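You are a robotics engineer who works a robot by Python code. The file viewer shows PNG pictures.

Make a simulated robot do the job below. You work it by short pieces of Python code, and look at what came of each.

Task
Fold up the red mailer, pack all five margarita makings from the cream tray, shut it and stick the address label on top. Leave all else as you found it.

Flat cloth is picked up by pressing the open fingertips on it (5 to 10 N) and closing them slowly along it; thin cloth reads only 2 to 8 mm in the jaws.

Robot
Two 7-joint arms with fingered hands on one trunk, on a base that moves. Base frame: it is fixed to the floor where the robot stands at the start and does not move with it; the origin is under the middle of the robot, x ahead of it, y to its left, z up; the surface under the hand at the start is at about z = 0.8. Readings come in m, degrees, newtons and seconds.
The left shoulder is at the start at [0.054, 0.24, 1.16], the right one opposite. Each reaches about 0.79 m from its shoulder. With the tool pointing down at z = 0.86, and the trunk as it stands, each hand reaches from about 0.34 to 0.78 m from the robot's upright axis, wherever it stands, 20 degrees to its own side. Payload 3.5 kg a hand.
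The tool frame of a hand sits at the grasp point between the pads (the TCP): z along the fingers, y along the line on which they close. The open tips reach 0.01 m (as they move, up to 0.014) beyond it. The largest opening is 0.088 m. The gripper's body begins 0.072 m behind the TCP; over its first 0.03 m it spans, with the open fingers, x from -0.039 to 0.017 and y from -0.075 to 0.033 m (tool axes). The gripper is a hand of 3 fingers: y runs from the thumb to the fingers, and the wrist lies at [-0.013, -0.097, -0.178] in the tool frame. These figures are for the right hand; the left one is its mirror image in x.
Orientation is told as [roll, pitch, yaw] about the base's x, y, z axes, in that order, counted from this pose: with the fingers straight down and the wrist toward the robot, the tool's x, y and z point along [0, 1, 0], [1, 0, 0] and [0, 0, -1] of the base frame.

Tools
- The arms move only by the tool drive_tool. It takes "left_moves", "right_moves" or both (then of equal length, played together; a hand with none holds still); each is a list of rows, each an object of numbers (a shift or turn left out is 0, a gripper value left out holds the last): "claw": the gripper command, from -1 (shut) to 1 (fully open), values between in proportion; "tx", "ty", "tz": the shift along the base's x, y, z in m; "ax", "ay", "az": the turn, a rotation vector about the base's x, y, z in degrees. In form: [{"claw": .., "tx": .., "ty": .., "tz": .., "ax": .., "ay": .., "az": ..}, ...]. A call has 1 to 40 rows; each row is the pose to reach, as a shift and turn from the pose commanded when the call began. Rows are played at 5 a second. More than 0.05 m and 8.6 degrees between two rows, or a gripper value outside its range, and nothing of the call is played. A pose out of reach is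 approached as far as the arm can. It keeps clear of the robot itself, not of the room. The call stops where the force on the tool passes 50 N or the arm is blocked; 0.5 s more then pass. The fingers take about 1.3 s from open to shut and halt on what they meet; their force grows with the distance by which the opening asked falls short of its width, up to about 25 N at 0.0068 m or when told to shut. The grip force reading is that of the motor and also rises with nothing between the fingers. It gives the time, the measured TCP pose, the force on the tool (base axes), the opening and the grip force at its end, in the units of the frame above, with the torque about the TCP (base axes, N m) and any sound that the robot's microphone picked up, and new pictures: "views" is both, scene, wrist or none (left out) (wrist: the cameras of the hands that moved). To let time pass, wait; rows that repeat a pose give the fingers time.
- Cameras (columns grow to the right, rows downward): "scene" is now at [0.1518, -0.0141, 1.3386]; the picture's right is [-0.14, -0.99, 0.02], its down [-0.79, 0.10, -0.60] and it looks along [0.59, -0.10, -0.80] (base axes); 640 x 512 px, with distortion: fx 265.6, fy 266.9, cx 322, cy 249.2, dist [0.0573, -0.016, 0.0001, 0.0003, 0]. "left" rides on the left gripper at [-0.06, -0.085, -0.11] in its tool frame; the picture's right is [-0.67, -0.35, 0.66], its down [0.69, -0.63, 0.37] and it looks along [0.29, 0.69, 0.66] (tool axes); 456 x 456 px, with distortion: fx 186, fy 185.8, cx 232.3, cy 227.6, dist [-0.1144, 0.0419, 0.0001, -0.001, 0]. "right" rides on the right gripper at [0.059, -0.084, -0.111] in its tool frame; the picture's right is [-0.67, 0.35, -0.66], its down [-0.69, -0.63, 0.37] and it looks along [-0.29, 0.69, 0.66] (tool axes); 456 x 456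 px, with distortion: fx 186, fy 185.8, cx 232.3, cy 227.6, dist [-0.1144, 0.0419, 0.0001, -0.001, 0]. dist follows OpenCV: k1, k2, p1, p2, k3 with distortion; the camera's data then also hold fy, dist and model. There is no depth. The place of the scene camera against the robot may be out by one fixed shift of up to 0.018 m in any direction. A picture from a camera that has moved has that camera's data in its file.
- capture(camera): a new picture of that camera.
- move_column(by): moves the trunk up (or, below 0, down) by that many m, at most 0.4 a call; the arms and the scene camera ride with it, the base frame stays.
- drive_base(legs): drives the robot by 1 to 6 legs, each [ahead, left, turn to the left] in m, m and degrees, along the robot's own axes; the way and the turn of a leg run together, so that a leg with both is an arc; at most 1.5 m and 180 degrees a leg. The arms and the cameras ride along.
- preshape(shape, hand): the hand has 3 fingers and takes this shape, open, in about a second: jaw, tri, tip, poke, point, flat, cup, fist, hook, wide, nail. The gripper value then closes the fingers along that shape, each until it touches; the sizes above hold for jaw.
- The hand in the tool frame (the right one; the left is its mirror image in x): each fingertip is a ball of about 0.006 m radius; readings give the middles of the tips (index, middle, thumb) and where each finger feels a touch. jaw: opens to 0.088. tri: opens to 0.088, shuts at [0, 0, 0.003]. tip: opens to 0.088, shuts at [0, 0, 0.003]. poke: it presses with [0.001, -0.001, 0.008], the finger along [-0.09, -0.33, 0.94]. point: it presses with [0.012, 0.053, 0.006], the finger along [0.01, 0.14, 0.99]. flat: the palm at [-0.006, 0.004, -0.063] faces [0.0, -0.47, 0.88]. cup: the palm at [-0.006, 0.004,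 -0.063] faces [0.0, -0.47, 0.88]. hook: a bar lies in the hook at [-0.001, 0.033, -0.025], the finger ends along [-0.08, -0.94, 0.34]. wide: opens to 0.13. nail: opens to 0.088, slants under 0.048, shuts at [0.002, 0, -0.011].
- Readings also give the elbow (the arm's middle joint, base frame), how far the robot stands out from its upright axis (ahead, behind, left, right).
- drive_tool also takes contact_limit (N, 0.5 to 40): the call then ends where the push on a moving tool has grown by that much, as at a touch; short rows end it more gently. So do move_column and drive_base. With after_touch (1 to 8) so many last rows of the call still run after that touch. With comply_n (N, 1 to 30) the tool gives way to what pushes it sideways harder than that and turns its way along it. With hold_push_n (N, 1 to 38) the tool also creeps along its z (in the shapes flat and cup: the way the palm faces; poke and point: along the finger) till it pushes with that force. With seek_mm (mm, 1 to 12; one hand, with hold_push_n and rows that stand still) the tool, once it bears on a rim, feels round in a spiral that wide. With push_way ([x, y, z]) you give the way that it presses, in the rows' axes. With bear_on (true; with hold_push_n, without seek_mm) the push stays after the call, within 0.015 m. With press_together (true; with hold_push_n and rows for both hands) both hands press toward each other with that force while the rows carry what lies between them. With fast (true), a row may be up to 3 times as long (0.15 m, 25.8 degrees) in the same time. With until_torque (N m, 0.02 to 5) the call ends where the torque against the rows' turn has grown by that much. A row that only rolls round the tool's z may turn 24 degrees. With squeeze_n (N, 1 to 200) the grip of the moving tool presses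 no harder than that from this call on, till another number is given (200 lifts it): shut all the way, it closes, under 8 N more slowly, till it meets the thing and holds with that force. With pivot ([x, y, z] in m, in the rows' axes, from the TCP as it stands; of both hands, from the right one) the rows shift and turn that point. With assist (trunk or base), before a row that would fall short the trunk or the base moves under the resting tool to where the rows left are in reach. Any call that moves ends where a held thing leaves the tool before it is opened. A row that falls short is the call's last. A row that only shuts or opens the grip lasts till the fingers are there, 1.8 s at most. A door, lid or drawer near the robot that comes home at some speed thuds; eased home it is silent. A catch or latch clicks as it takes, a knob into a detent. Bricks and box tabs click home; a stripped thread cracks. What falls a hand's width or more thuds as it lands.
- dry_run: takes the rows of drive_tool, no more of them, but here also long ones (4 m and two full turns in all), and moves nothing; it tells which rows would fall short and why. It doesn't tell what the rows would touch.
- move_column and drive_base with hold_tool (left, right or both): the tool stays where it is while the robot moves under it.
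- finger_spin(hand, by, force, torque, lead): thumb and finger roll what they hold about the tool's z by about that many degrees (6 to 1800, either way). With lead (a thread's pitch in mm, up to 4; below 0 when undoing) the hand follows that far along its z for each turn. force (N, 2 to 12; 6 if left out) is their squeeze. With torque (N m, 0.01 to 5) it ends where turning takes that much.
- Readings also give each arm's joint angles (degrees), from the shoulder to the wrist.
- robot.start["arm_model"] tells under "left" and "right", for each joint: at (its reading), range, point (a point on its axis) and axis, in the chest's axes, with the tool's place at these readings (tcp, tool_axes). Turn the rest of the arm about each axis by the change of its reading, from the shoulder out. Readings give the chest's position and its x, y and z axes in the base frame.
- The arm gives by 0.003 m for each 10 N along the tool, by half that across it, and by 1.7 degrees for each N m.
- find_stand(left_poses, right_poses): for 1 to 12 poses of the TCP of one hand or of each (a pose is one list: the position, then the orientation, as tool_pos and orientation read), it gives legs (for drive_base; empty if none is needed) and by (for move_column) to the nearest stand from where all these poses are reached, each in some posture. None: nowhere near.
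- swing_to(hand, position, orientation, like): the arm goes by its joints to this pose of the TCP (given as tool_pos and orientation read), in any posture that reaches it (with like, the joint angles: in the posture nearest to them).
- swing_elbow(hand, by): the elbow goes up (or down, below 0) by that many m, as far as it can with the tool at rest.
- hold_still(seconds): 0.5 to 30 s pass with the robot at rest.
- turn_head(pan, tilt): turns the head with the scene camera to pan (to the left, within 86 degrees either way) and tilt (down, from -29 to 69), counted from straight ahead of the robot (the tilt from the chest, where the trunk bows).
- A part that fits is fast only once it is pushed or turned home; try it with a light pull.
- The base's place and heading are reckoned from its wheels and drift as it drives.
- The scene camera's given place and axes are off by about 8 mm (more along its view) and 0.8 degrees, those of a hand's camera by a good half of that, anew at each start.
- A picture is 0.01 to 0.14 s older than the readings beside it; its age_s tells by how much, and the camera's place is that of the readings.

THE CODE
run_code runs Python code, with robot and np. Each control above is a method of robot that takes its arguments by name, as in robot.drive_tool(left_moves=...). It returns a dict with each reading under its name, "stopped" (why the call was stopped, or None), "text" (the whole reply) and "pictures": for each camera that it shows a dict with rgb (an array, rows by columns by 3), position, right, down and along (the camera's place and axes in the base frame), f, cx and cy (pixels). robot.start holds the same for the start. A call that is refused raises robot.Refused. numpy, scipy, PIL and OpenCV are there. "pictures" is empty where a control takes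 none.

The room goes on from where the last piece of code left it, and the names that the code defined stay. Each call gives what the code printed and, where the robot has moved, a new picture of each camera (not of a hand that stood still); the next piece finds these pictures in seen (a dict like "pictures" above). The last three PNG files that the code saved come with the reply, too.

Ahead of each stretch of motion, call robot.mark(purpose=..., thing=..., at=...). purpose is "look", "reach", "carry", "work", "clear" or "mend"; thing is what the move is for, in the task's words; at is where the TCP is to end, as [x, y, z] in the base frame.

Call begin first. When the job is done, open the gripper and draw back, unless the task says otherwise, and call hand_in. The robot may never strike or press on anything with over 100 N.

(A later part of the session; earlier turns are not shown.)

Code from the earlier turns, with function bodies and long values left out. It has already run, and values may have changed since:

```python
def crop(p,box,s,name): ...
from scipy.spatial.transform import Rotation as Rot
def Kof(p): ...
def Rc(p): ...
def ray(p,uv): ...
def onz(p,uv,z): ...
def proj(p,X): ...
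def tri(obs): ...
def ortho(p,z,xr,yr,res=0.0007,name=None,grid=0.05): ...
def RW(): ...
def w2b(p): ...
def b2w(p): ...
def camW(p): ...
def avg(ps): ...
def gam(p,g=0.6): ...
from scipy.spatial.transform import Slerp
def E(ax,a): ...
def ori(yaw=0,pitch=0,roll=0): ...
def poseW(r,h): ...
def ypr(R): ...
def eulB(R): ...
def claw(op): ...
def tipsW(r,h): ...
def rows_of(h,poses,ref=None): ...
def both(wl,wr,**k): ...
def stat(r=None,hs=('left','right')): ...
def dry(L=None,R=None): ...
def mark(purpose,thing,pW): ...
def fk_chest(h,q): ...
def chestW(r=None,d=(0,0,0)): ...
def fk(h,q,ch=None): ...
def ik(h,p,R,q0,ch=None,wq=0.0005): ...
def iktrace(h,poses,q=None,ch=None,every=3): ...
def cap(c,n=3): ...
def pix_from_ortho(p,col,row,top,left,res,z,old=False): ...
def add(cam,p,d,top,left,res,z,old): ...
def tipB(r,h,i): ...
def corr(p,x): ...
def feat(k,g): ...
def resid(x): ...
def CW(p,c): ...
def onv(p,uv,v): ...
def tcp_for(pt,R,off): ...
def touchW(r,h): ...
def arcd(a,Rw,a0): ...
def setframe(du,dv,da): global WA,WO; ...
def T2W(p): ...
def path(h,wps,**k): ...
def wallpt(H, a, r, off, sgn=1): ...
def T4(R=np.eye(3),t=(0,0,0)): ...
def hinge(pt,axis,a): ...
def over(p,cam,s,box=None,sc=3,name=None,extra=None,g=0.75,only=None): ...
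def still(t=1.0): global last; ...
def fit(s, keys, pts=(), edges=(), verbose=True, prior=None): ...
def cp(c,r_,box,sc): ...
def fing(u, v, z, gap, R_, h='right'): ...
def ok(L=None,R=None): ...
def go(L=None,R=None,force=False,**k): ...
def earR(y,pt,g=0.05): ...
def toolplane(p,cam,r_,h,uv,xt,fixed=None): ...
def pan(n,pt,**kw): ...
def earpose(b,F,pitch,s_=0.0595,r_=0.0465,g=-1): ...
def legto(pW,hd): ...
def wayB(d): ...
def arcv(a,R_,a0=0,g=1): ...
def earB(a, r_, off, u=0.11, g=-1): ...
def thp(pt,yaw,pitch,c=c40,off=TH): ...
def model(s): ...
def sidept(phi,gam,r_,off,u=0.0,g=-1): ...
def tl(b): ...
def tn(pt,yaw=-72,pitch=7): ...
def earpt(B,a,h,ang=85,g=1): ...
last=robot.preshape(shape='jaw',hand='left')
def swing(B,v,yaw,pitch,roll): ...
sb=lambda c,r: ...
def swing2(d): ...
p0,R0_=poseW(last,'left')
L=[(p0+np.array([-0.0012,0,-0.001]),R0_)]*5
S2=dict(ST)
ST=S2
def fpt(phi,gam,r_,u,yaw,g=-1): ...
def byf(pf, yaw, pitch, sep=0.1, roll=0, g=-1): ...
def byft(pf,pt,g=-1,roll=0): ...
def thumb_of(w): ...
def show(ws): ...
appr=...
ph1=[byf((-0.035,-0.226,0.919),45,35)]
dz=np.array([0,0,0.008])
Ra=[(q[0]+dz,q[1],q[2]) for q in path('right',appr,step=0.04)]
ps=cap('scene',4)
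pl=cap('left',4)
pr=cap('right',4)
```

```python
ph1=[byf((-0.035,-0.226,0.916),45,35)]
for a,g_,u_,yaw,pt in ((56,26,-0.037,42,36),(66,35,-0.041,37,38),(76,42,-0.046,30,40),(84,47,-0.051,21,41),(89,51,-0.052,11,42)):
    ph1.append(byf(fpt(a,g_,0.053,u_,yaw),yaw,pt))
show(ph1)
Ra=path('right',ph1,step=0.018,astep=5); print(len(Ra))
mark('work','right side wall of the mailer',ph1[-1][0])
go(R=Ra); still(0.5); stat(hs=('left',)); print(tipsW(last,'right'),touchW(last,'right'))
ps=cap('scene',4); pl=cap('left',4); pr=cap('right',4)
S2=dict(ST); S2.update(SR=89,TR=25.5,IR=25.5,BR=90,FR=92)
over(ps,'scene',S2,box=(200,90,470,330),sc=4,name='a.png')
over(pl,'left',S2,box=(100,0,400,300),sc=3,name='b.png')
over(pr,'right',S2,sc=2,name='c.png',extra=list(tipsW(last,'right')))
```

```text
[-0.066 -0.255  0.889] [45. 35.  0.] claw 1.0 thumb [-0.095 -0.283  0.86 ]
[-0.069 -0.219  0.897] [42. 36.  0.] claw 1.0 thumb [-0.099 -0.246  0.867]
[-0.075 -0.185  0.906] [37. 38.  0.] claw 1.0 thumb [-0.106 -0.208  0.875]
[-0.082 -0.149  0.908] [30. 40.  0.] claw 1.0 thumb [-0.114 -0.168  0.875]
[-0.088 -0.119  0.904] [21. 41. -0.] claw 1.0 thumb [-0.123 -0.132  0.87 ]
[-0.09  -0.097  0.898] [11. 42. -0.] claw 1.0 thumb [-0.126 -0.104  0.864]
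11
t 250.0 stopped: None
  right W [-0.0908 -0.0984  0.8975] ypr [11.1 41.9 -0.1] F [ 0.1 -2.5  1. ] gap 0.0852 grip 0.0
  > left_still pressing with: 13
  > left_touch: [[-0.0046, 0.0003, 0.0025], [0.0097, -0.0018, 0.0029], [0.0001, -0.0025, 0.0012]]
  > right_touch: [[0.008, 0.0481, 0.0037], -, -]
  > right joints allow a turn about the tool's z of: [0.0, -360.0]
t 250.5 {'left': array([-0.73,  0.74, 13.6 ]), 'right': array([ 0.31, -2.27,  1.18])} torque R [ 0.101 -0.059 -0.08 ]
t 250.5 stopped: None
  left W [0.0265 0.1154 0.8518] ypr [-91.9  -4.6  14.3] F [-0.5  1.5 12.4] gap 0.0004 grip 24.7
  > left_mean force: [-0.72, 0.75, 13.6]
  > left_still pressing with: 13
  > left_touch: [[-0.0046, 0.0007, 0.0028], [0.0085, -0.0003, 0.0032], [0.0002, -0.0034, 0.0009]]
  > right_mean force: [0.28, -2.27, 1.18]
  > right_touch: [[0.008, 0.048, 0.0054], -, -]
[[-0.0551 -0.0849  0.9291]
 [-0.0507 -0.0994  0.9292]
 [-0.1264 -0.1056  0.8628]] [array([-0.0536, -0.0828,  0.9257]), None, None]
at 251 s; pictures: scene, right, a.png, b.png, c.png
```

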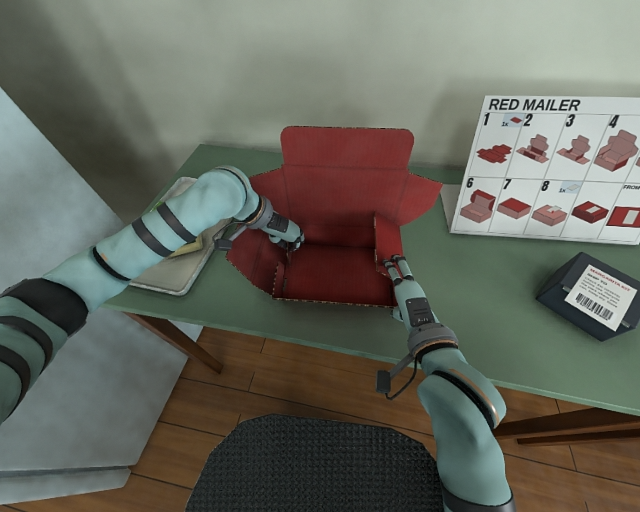

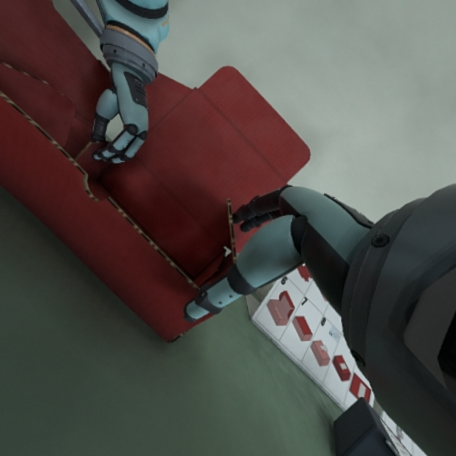

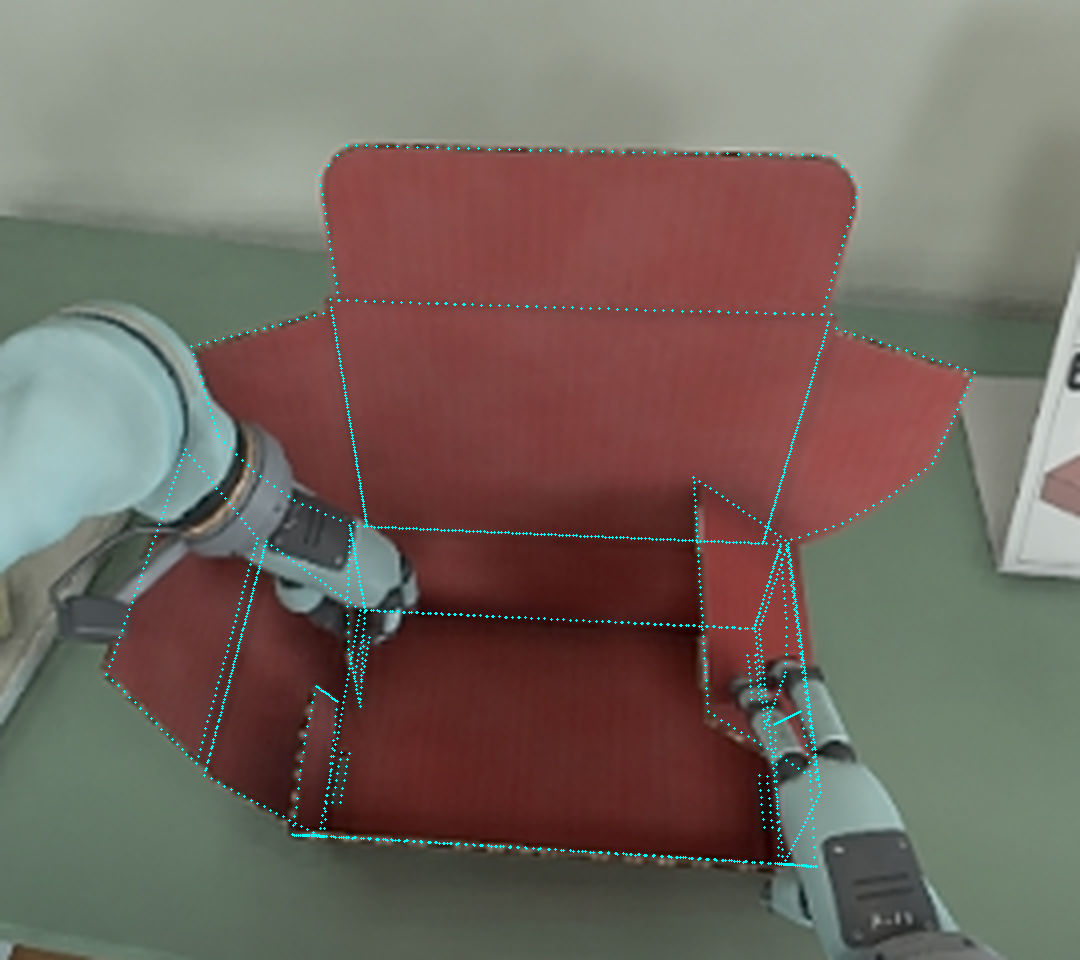

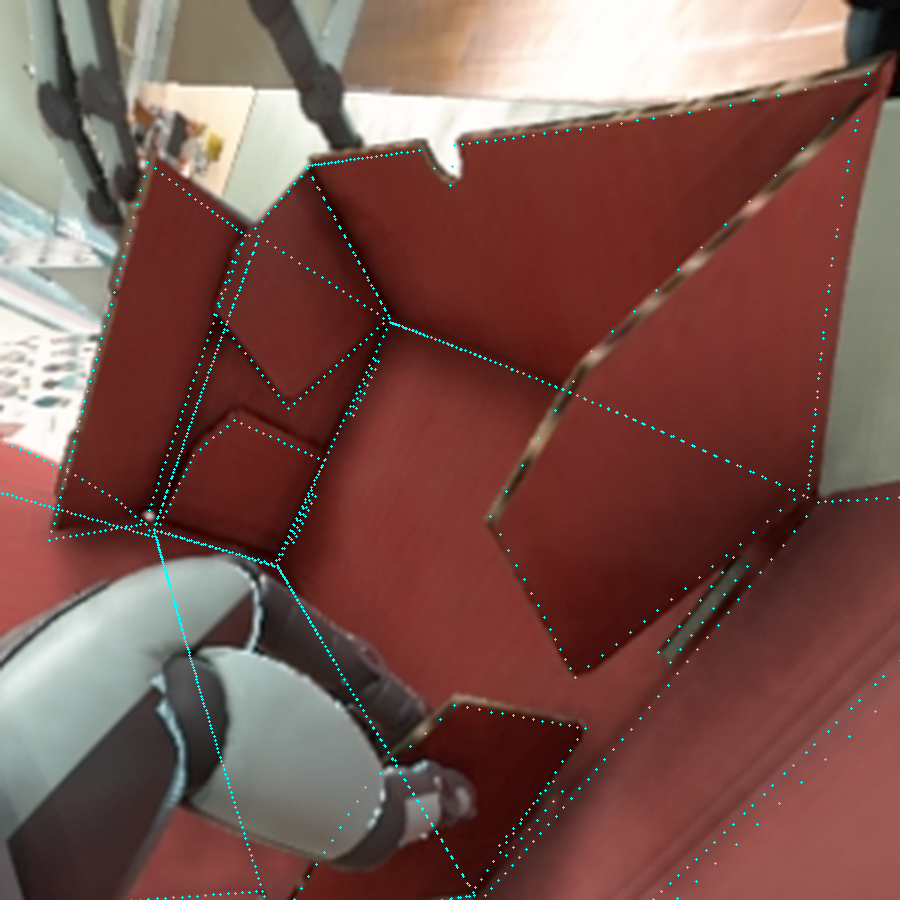

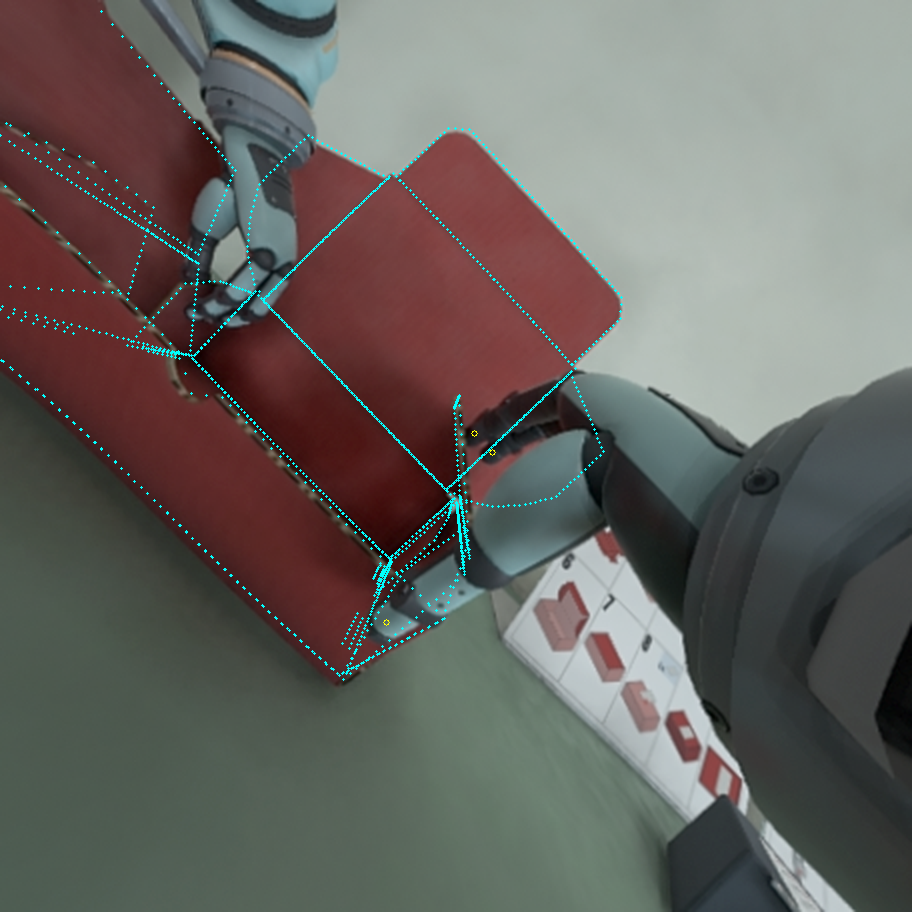

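```python
TP=(-0.0895,-0.106,0.866)
ph2=[byft(fpt(89.5,52,0.053,-0.043,13),(-0.111,-0.105,0.863)),byft(fpt(90,53,0.053,-0.034,15),(-0.098,-0.106,0.865)),byft(fpt(90,56,0.053,-0.028,18),TP)]
for g_,yaw in ((68,26),(80,30),(92,32),(103,32),(112,30)):
    ph2.append(byft(fpt(90,g_,0.053,-0.026,yaw),TP))
show(ph2)
def interp(h,ws,step=0.012,astep=6):
    # straight pieces through poses, claw interpolated too
    p0,Rr=poseW(last,h); t=tipsW(last,h); c0=claw(np.linalg.norm((t[0]+t[1])/2-t[2])-0.012) if last[h+'_shape']=='jaw' else claw(last[h+'_finger_gap'])
    out=[]; prev=(p0,Rr,c0)
    for w in ws:
        c=w[2] if len(w)>2 and w[2] is not None else prev[2]
        n=max(1,int(np.ceil(max(np.linalg.norm(w[0]-prev[0])/step,np.degrees(Rot.from_matrix(w[1]@prev[1].T).magnitude())/astep))))
        sl=Slerp([0,1],Rot.from_matrix([prev[1],w[1]]))
        for i in range(1,n+1): f=i/n; out.append((prev[0]+(w[0]-prev[0])*f,sl(f).as_matrix(),prev[2]+(c-prev[2])*f))
        prev=(w[0],w[1],c)
    return out
Ra=interp('right',ph2,step=0.014,astep=7.5); print(len(Ra))
mark('work','right side wall of the mailer',ph2[-1][0])
go(R=Ra); still(0.5); stat(hs=('left',)); print(tipsW(last,'right'),touchW(last,'right'))
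ps=cap('scene',4); pl=cap('left',4); pr=cap('right',4)
S2=dict(ST); S2.update(SR=90,TR=56,IR=56,BR=90,FR=90,F=88)
over(ps,'scene',S2,box=(200,90,470,330),sc=4,name='a.png')
over(pl,'left',S2,box=(100,0,400,300),sc=3,name='b.png')
over(pr,'right',S2,sc=2,name='c.png',extra=list(tipsW(last,'right')))
```

```text
[-0.079 -0.096  0.898] [13. 43.  0.] claw 0.91 thumb [-0.112 -0.103  0.864]
[-0.068 -0.095  0.898] [16. 43.  0.] claw 0.81 thumb [-0.1   -0.104  0.866]
[-0.061 -0.094  0.898] [19. 43.  0.] claw 0.73 thumb [-0.091 -0.104  0.867]
[-0.06  -0.09   0.893] [25. 35.  0.] claw 0.67 thumb [-0.091 -0.105  0.867]
[-0.06  -0.087  0.887] [29. 27.  0.] claw 0.58 thumb [-0.091 -0.105  0.867]
[-0.059 -0.086  0.881] [31. 19.  0.] claw 0.51 thumb [-0.091 -0.105  0.867]
[-0.059 -0.085  0.876] [32. 12.  0.] claw 0.46 thumb [-0.091 -0.104  0.867]
[-0.059 -0.085  0.872] [31.  6.  0.] claw 0.43 thumb [-0.091 -0.104  0.867]
11
t 253.4 stopped: None
  right W [-0.0598 -0.0826  0.8747] ypr [31.7  6.  -0. ] F [-2.1 -0.1  1.3] gap 0.0608 grip 5.6
  > left_still pressing with: 13
  > left_touch: [[-0.0048, 0.0006, 0.0019], [0.0089, -0.0015, 0.003], [-0.0007, -0.0033, 0.0003]]
  > right_touch: [-, [-0.0128, 0.0386, 0.0105], [-0.0018, -0.03, 0.0041]]
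  > right joints allow a turn about the tool's z of: [50.0, -290.0]
t 253.9 {'left': array([-0.14,  1.49, 12.74]), 'right': array([-1.45, -0.01,  1.48])} torque R [-0.008 -0.11  -0.02 ]
t 253.9 stopped: None
  left W [0.0266 0.1156 0.8518] ypr [-91.9  -4.6  14.3] F [-1.8  0.3 13.3] gap 0.0 grip 23.8
  > left_mean force: [-0.12, 1.49, 12.74]
  > left_still pressing with: 13
  > left_touch: [[-0.0046, 0.0002, 0.0022], [0.0087, -0.0009, 0.0035], [-0.0003, -0.0022, 0.0004]]
  > right_mean force: [-1.45, 0.01, 1.48]
  > right_touch: [-, [-0.0133, 0.0374, 0.0103], [-0.0011, -0.0286, 0.0035]]
[[-0.0376 -0.0634  0.8746]
 [-0.0236 -0.0709  0.876 ]
 [-0.0878 -0.0992  0.8677]] [None, array([-0.0197, -0.0735,  0.8682]), array([-0.0826, -0.098 ,  0.868 ])]
at 254 s; pictures: scene, right, a.png, b.png, c.png
```

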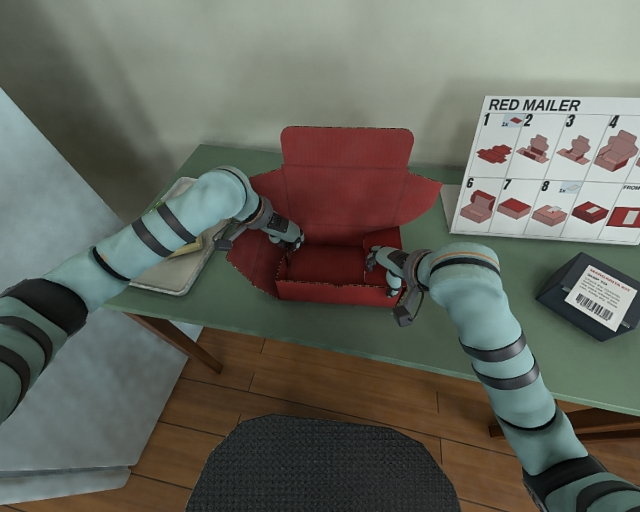

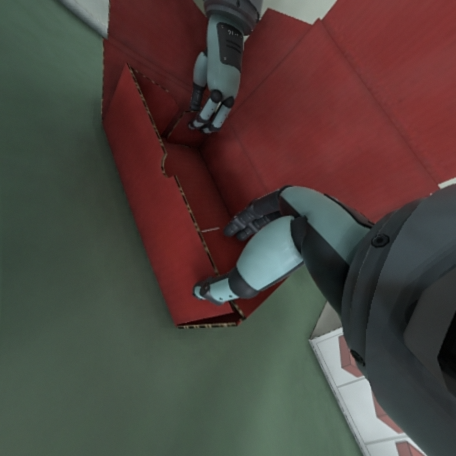

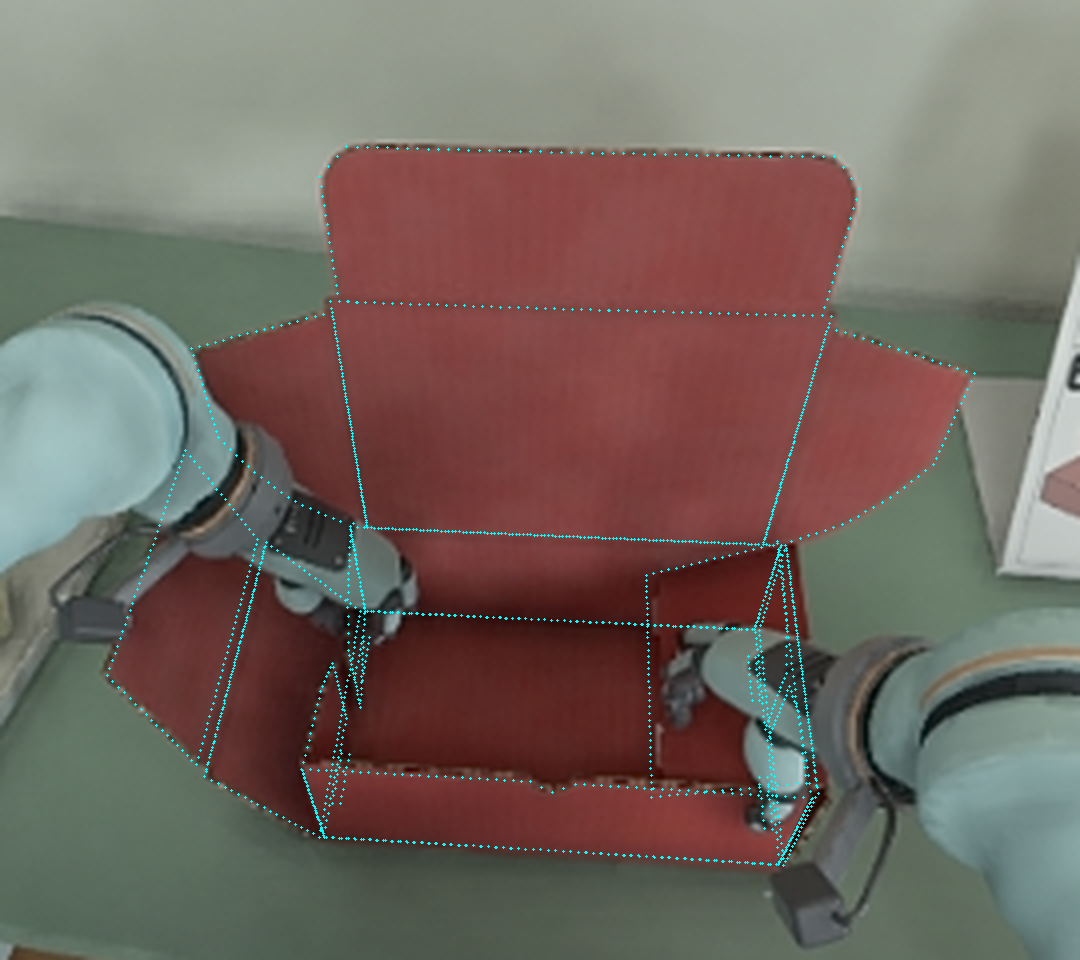

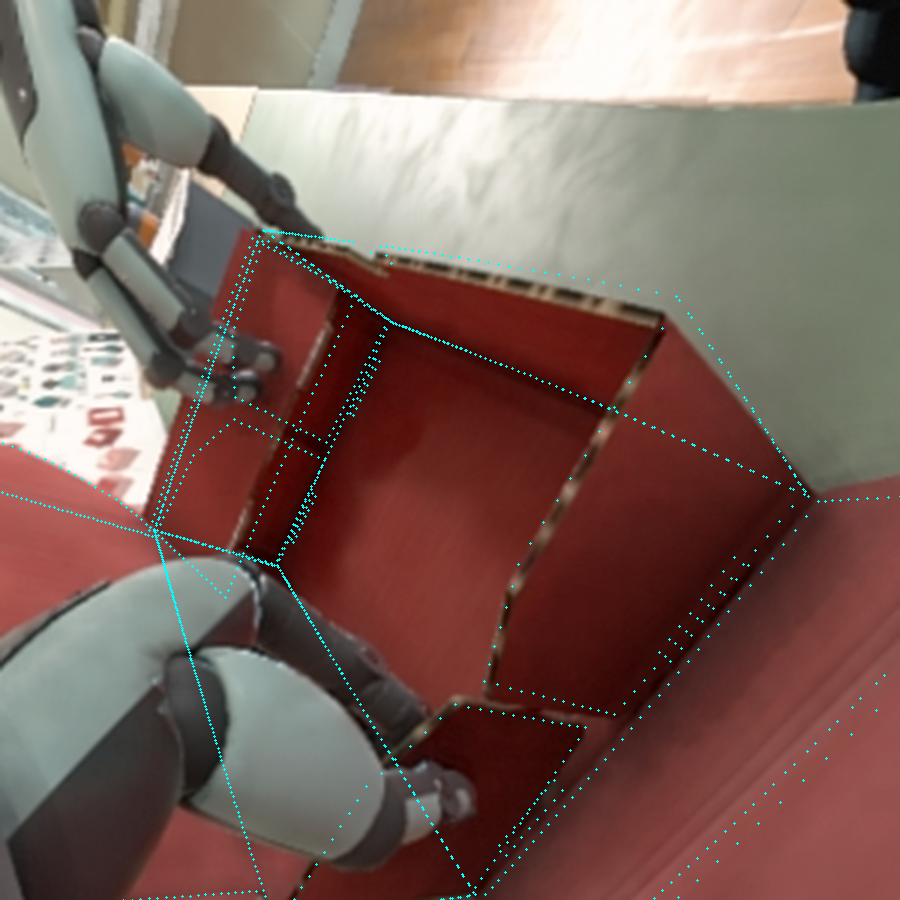

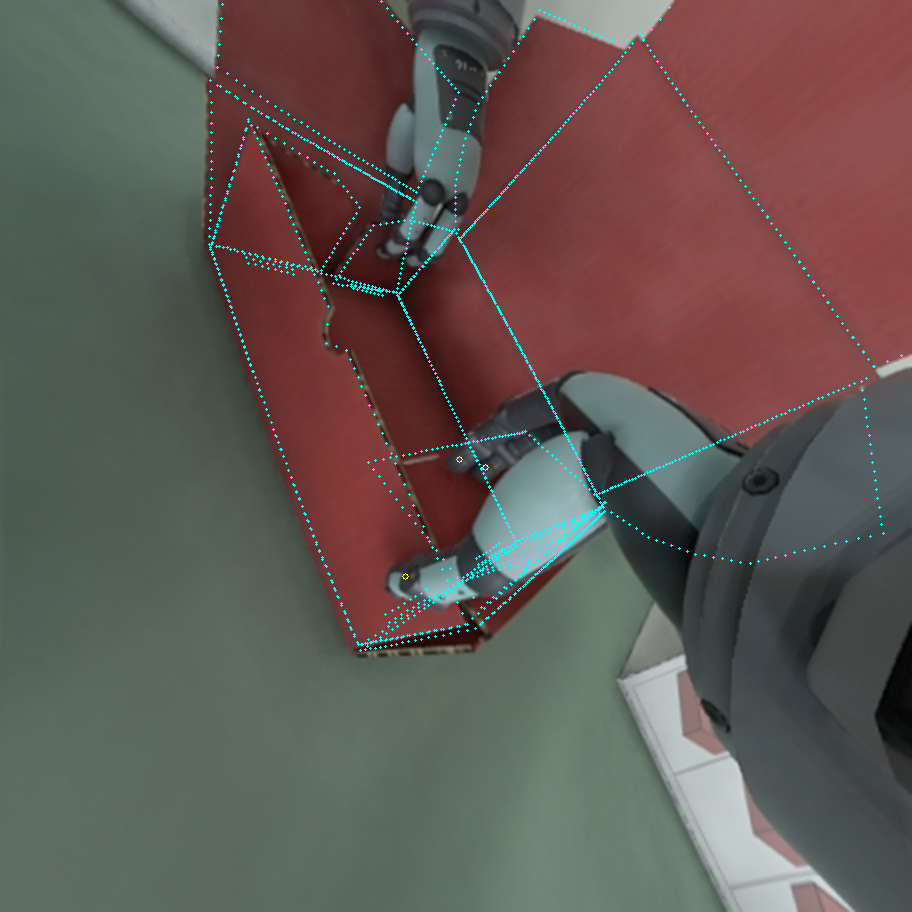

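```python
print(last['right_fingertips'])
lb=lambda c,r:(100+c/3,r/3)
pts=[(pr,'right','SR',1,(476/2,648/2)),(pr,'right','SR',0,(357/2,653/2)),(pl,'left','SR',1,lb(243,230)),(pl,'left','F',5,lb(664,318)),(pr,'right','F',5,(250/2,122/2)),(ps,'scene','IR',2,sb(660,588)),(pl,'left','FL',2,lb(490,693)),(pr,'right','F',6,(210/2,247/2)),(ps,'scene','lid',2,sb(327,298)),(ps,'scene','lid',1,sb(832,313))]
S3=fit(S2,['SR','IR','F','u','v','a'],pts=pts,edges=[(pl,'left','IR',1,2,lb(285,420))])
t=tipsW(last,'right'); pf=(t[0]+t[1])/2; print(pf, fpt(S3['SR'],S3['TR']+S3['IR'],0.06,pf[0],32))
```

```text
[[0.0047, 0.0282, 0.0029], [-0.0091, 0.0363, 0.0023], [0.0006, -0.0337, 0.0033]]
{'SR': 84.6932, 'IR': 61.2765, 'F': 90.7417, 'u': -0.0013, 'v': 0.0, 'a': -0.3339} res [ 1.5  0.3 -0.5 -1.1  4.6 -0.   0.2 -0.6  2.4 -0.1 -0.4 -3.1 -0.6 -0.8 -0.9 -0.5  0.5  0.5 -0.3  1.   1.7]
[-0.0306 -0.0672  0.8753] [-0.0306 -0.0684  0.8709]
at 254 s; pictures: none, as the robot has not moved
```

```python
ST=dict(S3); ST.update(u=0,v=0,a=0); setframe(-0.001,0,-0.3)
t=tipsW(last,'right'); pf=(t[0]+t[1])/2; print(pf)
def pfz(f): return np.array([-0.028+0.008*f,-0.0685,0.8735-0.004*f])
ph3=[byf(pfz(0),33,6,0.084),byf(pfz(0.1),37,6,0.1),byf(pfz(0.35),50,8,0.1),byf(pfz(0.6),65,12,0.1),byf(pfz(0.85),79,17,0.094),byf(pfz(1),88,19,0.084)]
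show(ph3)
Ra=interp('right',ph3,step=0.02,astep=8); print(len(Ra))
mark('work','right side wall of the mailer',ph3[-1][0])
go(R=Ra); still(0.5); stat(hs=('left',)); print(tipsW(last,'right'),touchW(last,'right'),last['right_fingertips'])
ps=cap('scene',4); pl=cap('left',4); pr=cap('right',4)
S2=dict(ST)
over(ps,'scene',S2,box=(200,90,470,330),sc=4,name='a.png')
over(pl,'left',S2,box=(100,0,400,300),sc=3,name='b.png')
over(pr,'right',S2,sc=2,name='c.png',extra=list(tipsW(last,'right')))
```

```text
frame [0.5394 0.1557 0.    ] -1.1161442167613436
[-0.0292 -0.0673  0.8753]
[-0.064 -0.09   0.872] [33.  6.  0.] claw 0.64 thumb [-0.099 -0.112  0.866]
[-0.068 -0.097  0.87 ] [37.  6.  0.] claw 1.0 thumb [-0.108 -0.127  0.864]
[-0.059 -0.105  0.868] [50.  8. -0.] claw 1.0 thumb [-0.091 -0.143  0.86 ]
[-0.046 -0.112  0.863] [65. 12.  0.] claw 1.0 thumb [-0.066 -0.157  0.852]
[-0.032 -0.113  0.859] [79. 17.  0.] claw 0.86 thumb [-0.04  -0.157  0.844]
[-0.023 -0.109  0.858] [88. 19. -0.] claw 0.64 thumb [-0.025 -0.148  0.844]
10
t 256.4 stopped: None
  right W [-0.0245 -0.1097  0.8564] ypr [87.8 18.9  0.2] F [-0.3  1.7  1.4] gap 0.0766 grip 4.9
  > left_still pressing with: 13
  > left_touch: [[-0.0048, 0.0011, 0.0014], [0.009, -0.0012, 0.0028], [0.0006, -0.0023, 0.0008]]
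  > right_touch: [[0.0052, 0.0397, 0.007], [-0.009, 0.0402, 0.0068], -]
  > right joints allow a turn about the tool's z of: [120.0, -210.0]
t 256.9 {'left': array([-0.58,  1.28, 12.71]), 'right': array([-0.62,  2.21,  1.81])} torque R [ 0.05   0.021 -0.01 ]
t 256.9 stopped: None
  left W [0.0267 0.1155 0.85  ] ypr [-91.6  -4.6  14.3] F [-1.4  1.9 13. ] gap 0.0007 grip 23.6
  > left_mean force: [-0.55, 1.29, 12.71]
  > left_still pressing with: 13
  > left_touch: [[-0.0057, 0.0007, 0.0015], [0.0089, -0.0006, 0.0027], [-0.0003, -0.0031, 0.001]]
  > right_mean force: [-0.58, 2.22, 1.81]
  > right_touch: [[0.0054, 0.0399, 0.0061], [-0.0091, 0.039, 0.0066], -]
[[-0.0276 -0.0671  0.8663]
 [-0.0132 -0.0683  0.8674]
 [-0.0261 -0.1437  0.8411]] [array([-0.0283, -0.0696,  0.8636]), array([-0.0139, -0.0709,  0.8628]), None] [[0.0048, 0.0432, 0.0044], [-0.0097, 0.0429, 0.0031], [0.0002, -0.0373, 0.0036]]
at 257 s; pictures: scene, right, a.png, b.png, c.png
```

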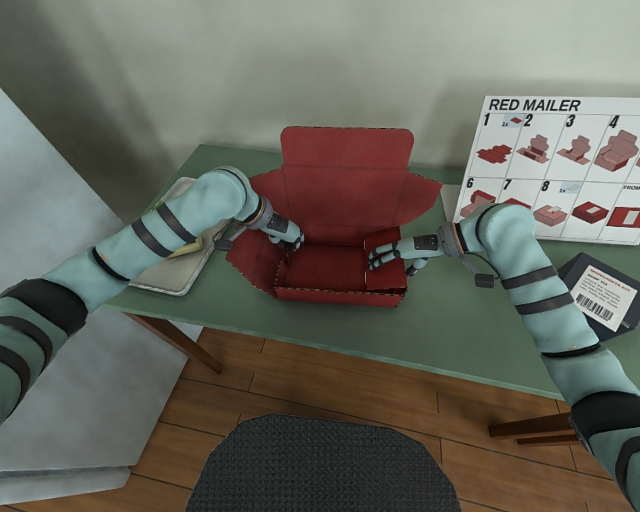

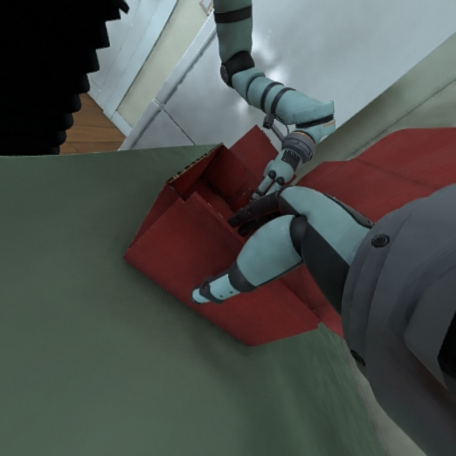

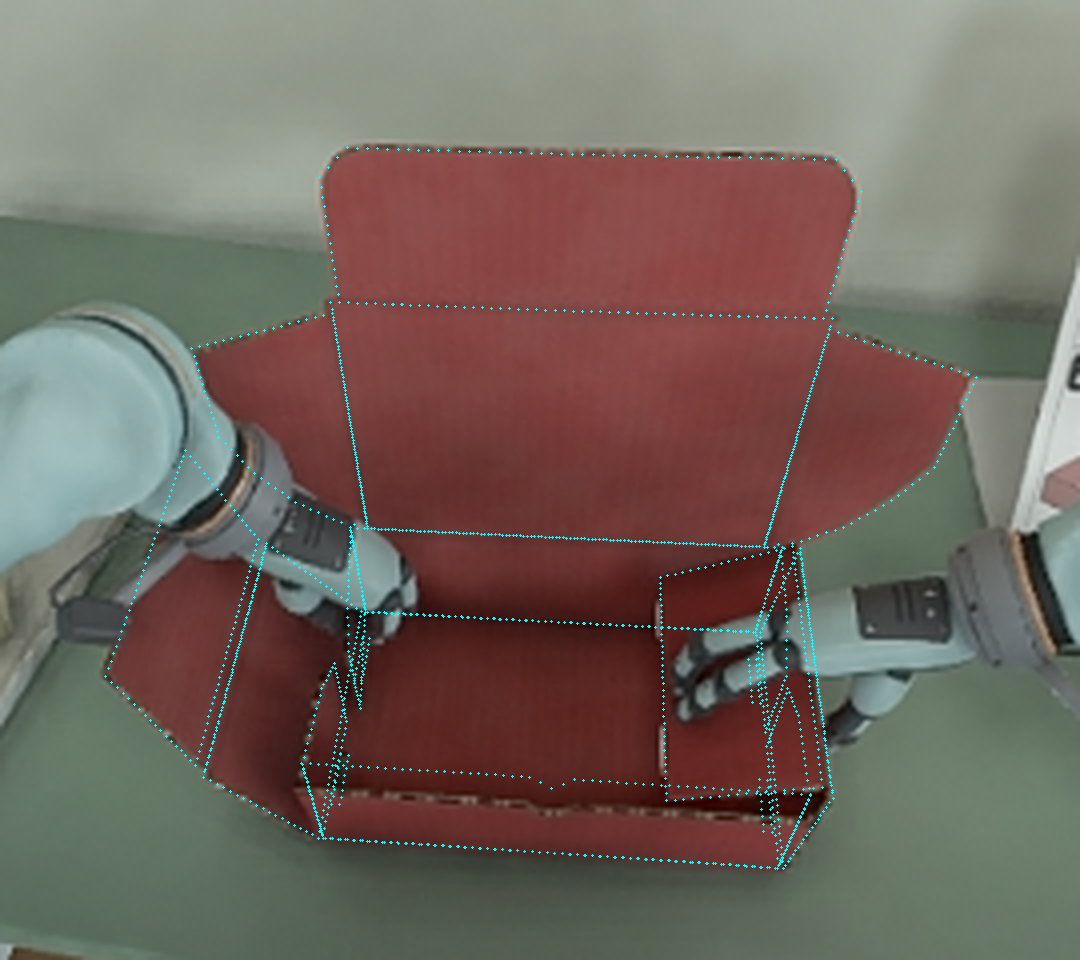

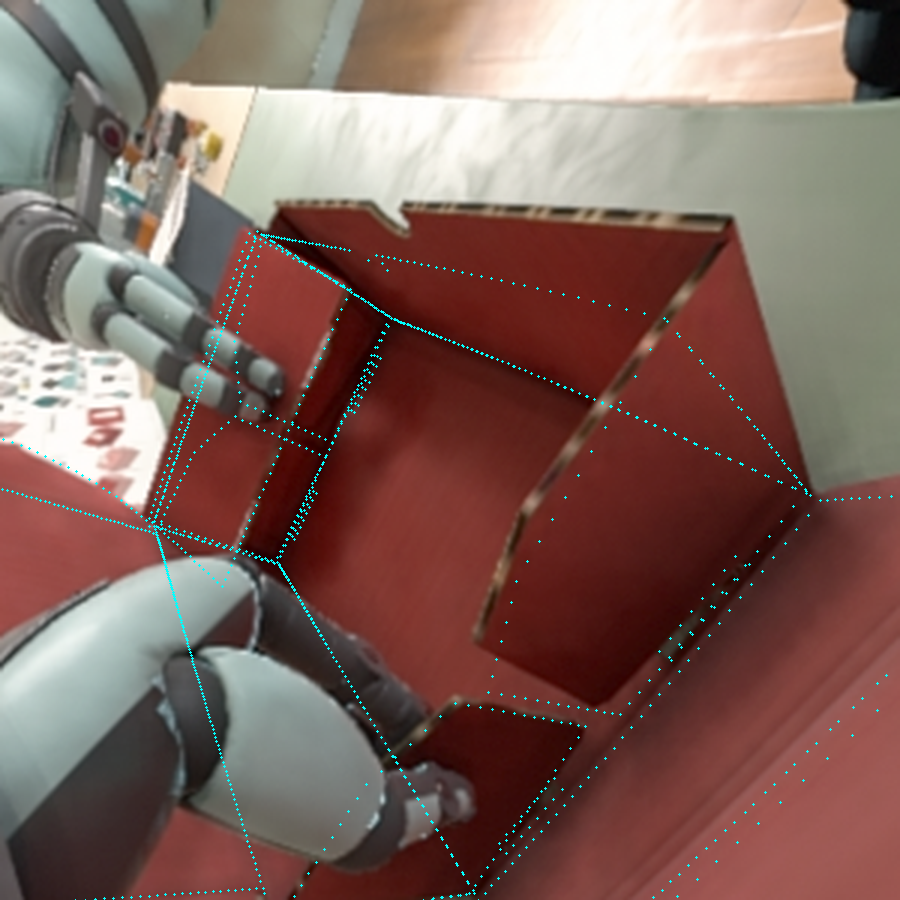

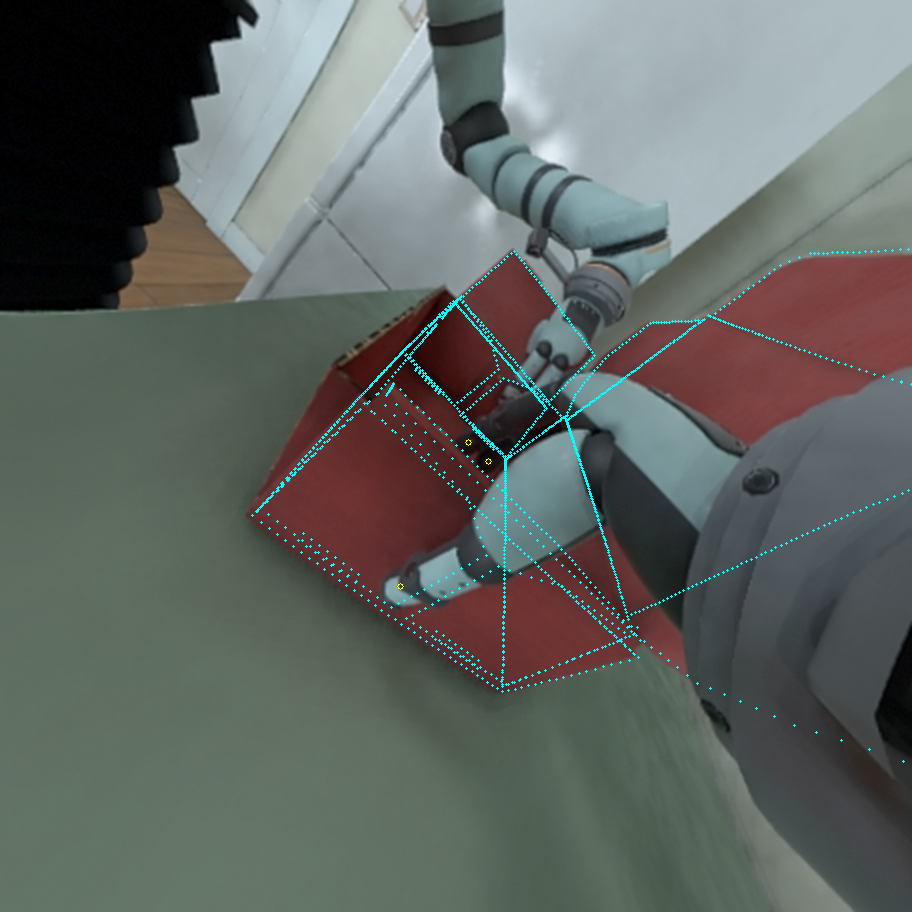

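```python
ph4=[byft(fpt(88,128,0.056,-0.02,90),(-0.021,-0.137,0.842)),byft(fpt(90,140,0.055,-0.02,90),(-0.02,-0.1345,0.841))]
for sep in (0.046,0.036):
    ph4.append(byf((-0.02,-0.1335+sep,0.839),90,0,sep))
show(ph4)
Ra=interp('right',ph4,step=0.005,astep=4); print(len(Ra))
mark('work','right side wall of the mailer',ph4[-1][0])
go(R=Ra,squeeze_n=15); still(0.5); stat(hs=('left','right')); print(tipsW(last,'right'),touchW(last,'right'),last['right_fingertips'])
ps=cap('scene',4); pl=cap('left',4); pr=cap('right',4)
S2=dict(ST); S2.update(SR=90,TR=83,IR=83,F=85)
over(ps,'scene',S2,box=(200,90,470,330),sc=4,name='a.png')
over(pl,'left',S2,box=(100,0,400,300),sc=3,name='b.png')
crop(gam(pr,0.6),(100,120,340,360),4,'c.png')
```

```text
[-0.023 -0.105  0.852] [89. 13. -0.] claw 0.22 thumb [-0.023 -0.137  0.843]
[-0.022 -0.107  0.846] [90.  5.  0.] claw 0.01 thumb [-0.022 -0.135  0.842]
[-0.022 -0.111  0.841] [90. -0.  0.] claw -0.23 thumb [-0.022 -0.134  0.84 ]
[-0.022 -0.116  0.841] [90. -0.  0.] claw -0.45 thumb [-0.022 -0.134  0.84 ]
8
t 259.0 stopped: None
  right W [-0.0217 -0.1169  0.8406] ypr [89.9 -0.   0.3] F [-0.2  2.8  0.5] gap 0.0629 grip 5.0
  > left_still pressing with: 13
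  > left_touch: [[-0.0046, 0.0018, 0.0029], [0.0089, -0.001, 0.0024], [-0.0001, -0.0026, 0.0012]]
  > right_touch: [[0.005, 0.0335, 0.0064], [-0.0085, 0.0339, 0.0057], -]
  > right joints allow a turn about the tool's z of: [130.0, -210.0]
t 259.7 {'left': array([-0.48,  1.22, 12.95]), 'right': array([0.07, 2.99, 0.44])} torque R [0.039 0.051 0.02 ]
t 259.7 stopped: None
  left W [0.0269 0.1157 0.8501] ypr [-91.6  -4.6  14.2] F [-0.4  1.1 12.9] gap 0.0007 grip 23.7
  right W [-0.0217 -0.1168  0.8406] ypr [89.9 -0.   0.3] F [0.1 3.5 0.5] gap 0.0512 grip 4.8
  > left_mean force: [-0.46, 1.23, 12.95]
  > left_still pressing with: 13
  > left_touch: [[-0.0048, 0.0006, 0.0023], [0.0094, -0.0011, 0.0029], [-0.0002, -0.003, 0.0009]]
  > right_mean force: [0.13, 2.99, 0.44]
  > right_touch: [[0.0048, 0.0297, 0.0062], [-0.009, 0.0303, 0.0063], -]
[[-0.0267 -0.0829  0.8372]
 [-0.013  -0.0821  0.838 ]
 [-0.022  -0.1446  0.8369]] [array([-0.0264, -0.0871,  0.8344]), array([-0.0126, -0.0865,  0.8343]), None] [[0.0051, 0.0339, 0.0034], [-0.0086, 0.0347, 0.0026], [0.0003, -0.0278, 0.0037]]
at 263 s; pictures: scene, right, a.png, b.png, c.png
```

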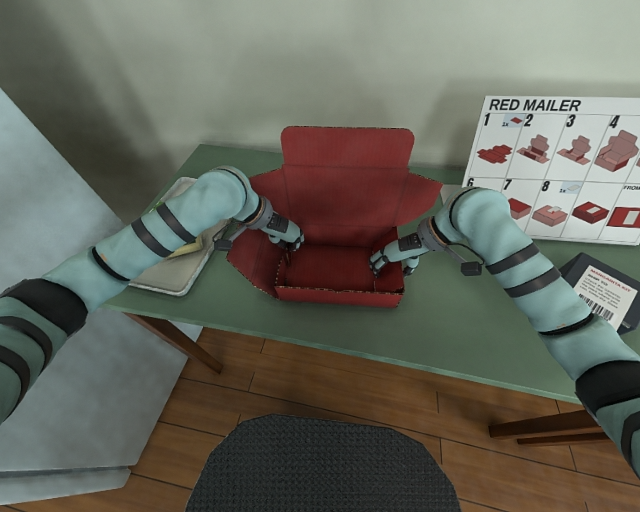

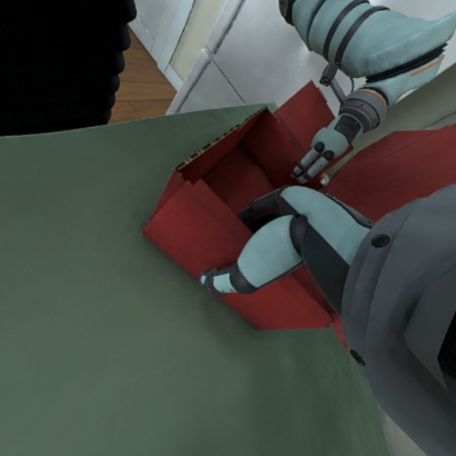

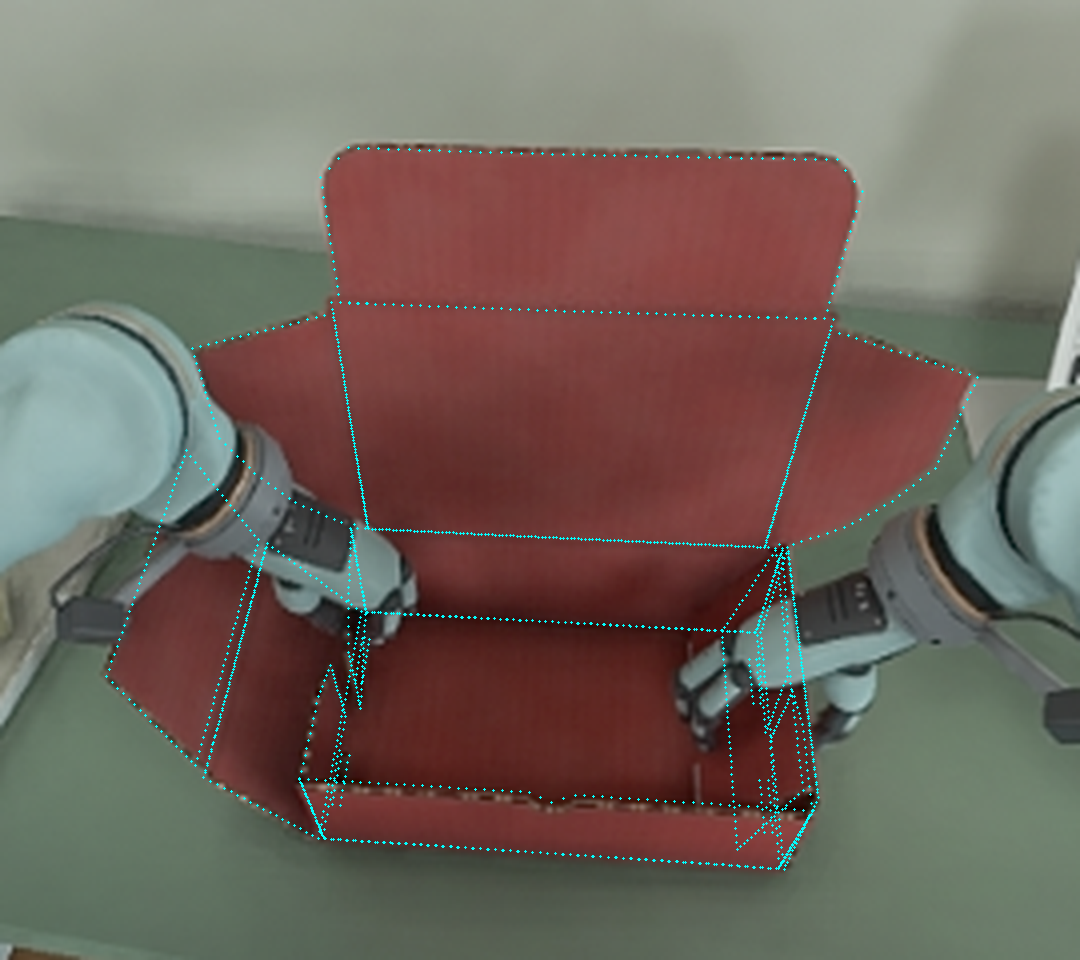

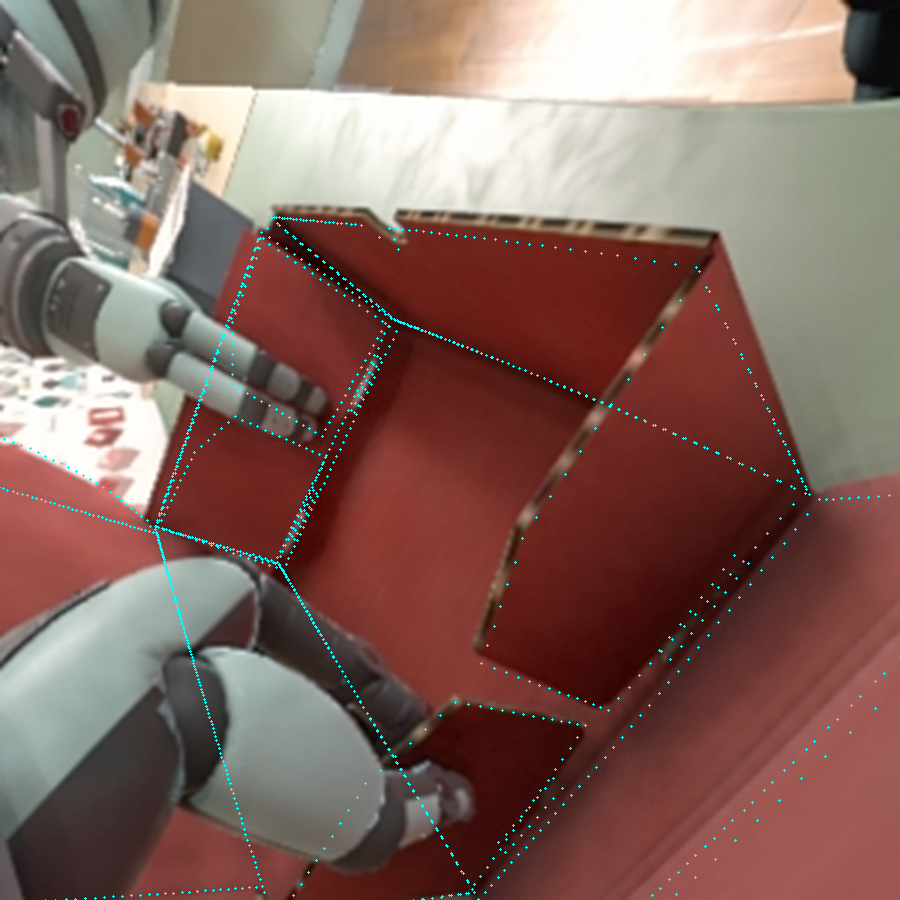

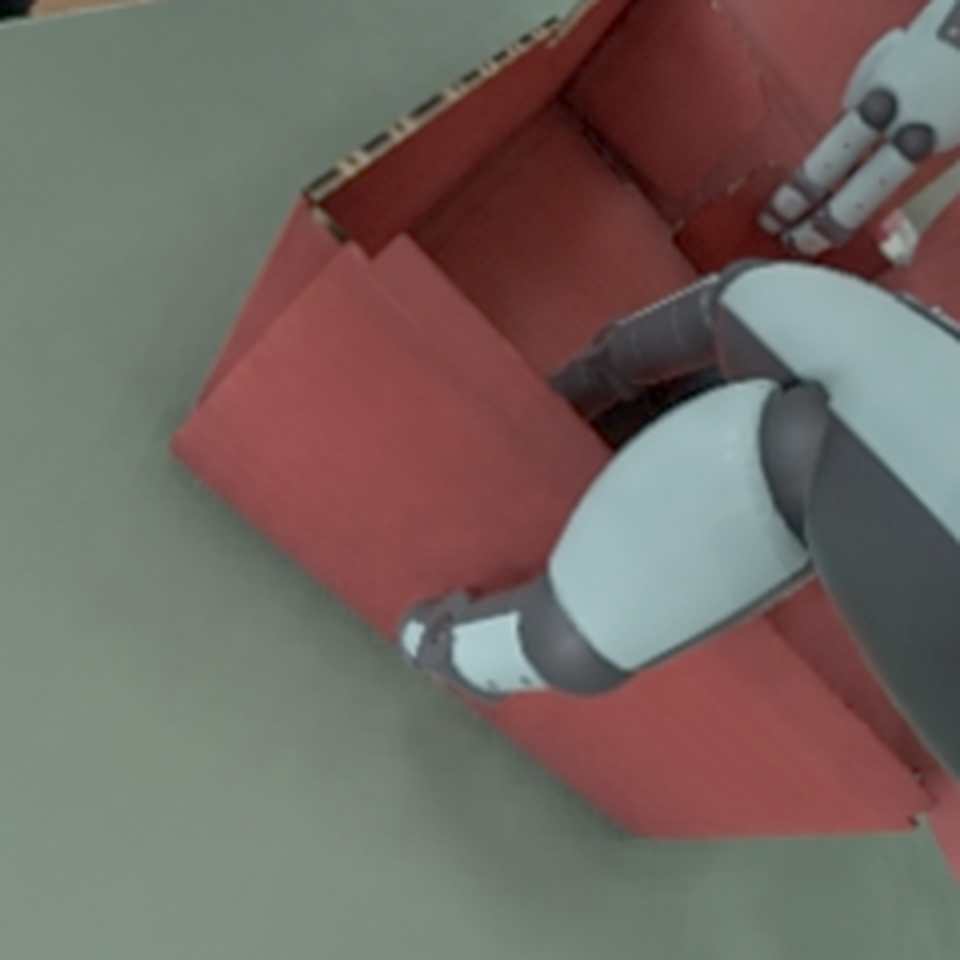

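```python
still(0.6); stat(hs=('right',)); print(tipsW(last,'right'),last['right_fingertips'])
```

```text
t 265.4 {'left': array([-0.51,  0.82, 13.07]), 'right': array([0.17, 4.18, 0.56])} torque R [ 0.02 -0.01 -0.02]
t 265.4 stopped: None
  right W [-0.0226 -0.1145  0.8406] ypr [89.9 -0.   0.3] F [-0.8  4.5 -0.1] gap 0.0424 grip 5.1
  > left_mean force: [-0.49, 0.83, 13.07]
  > left_still pressing with: 13
  > left_touch: [[-0.0048, 0.0007, 0.0015], [0.0089, -0.0017, 0.0027], [0.0006, -0.0032, 0.0012]]
  > right_mean force: [0.25, 4.18, 0.56]
  > right_touch: [[0.0059, 0.0264, 0.0062], [-0.0085, 0.0256, 0.0062], -]
[[-0.0279 -0.0849  0.8379]
 [-0.014  -0.084   0.837 ]
 [-0.0241 -0.1378  0.8378]] [[0.0053, 0.0296, 0.0027], [-0.0086, 0.0305, 0.0036], [0.0015, -0.0233, 0.0028]]
at 266 s; pictures: scene
```

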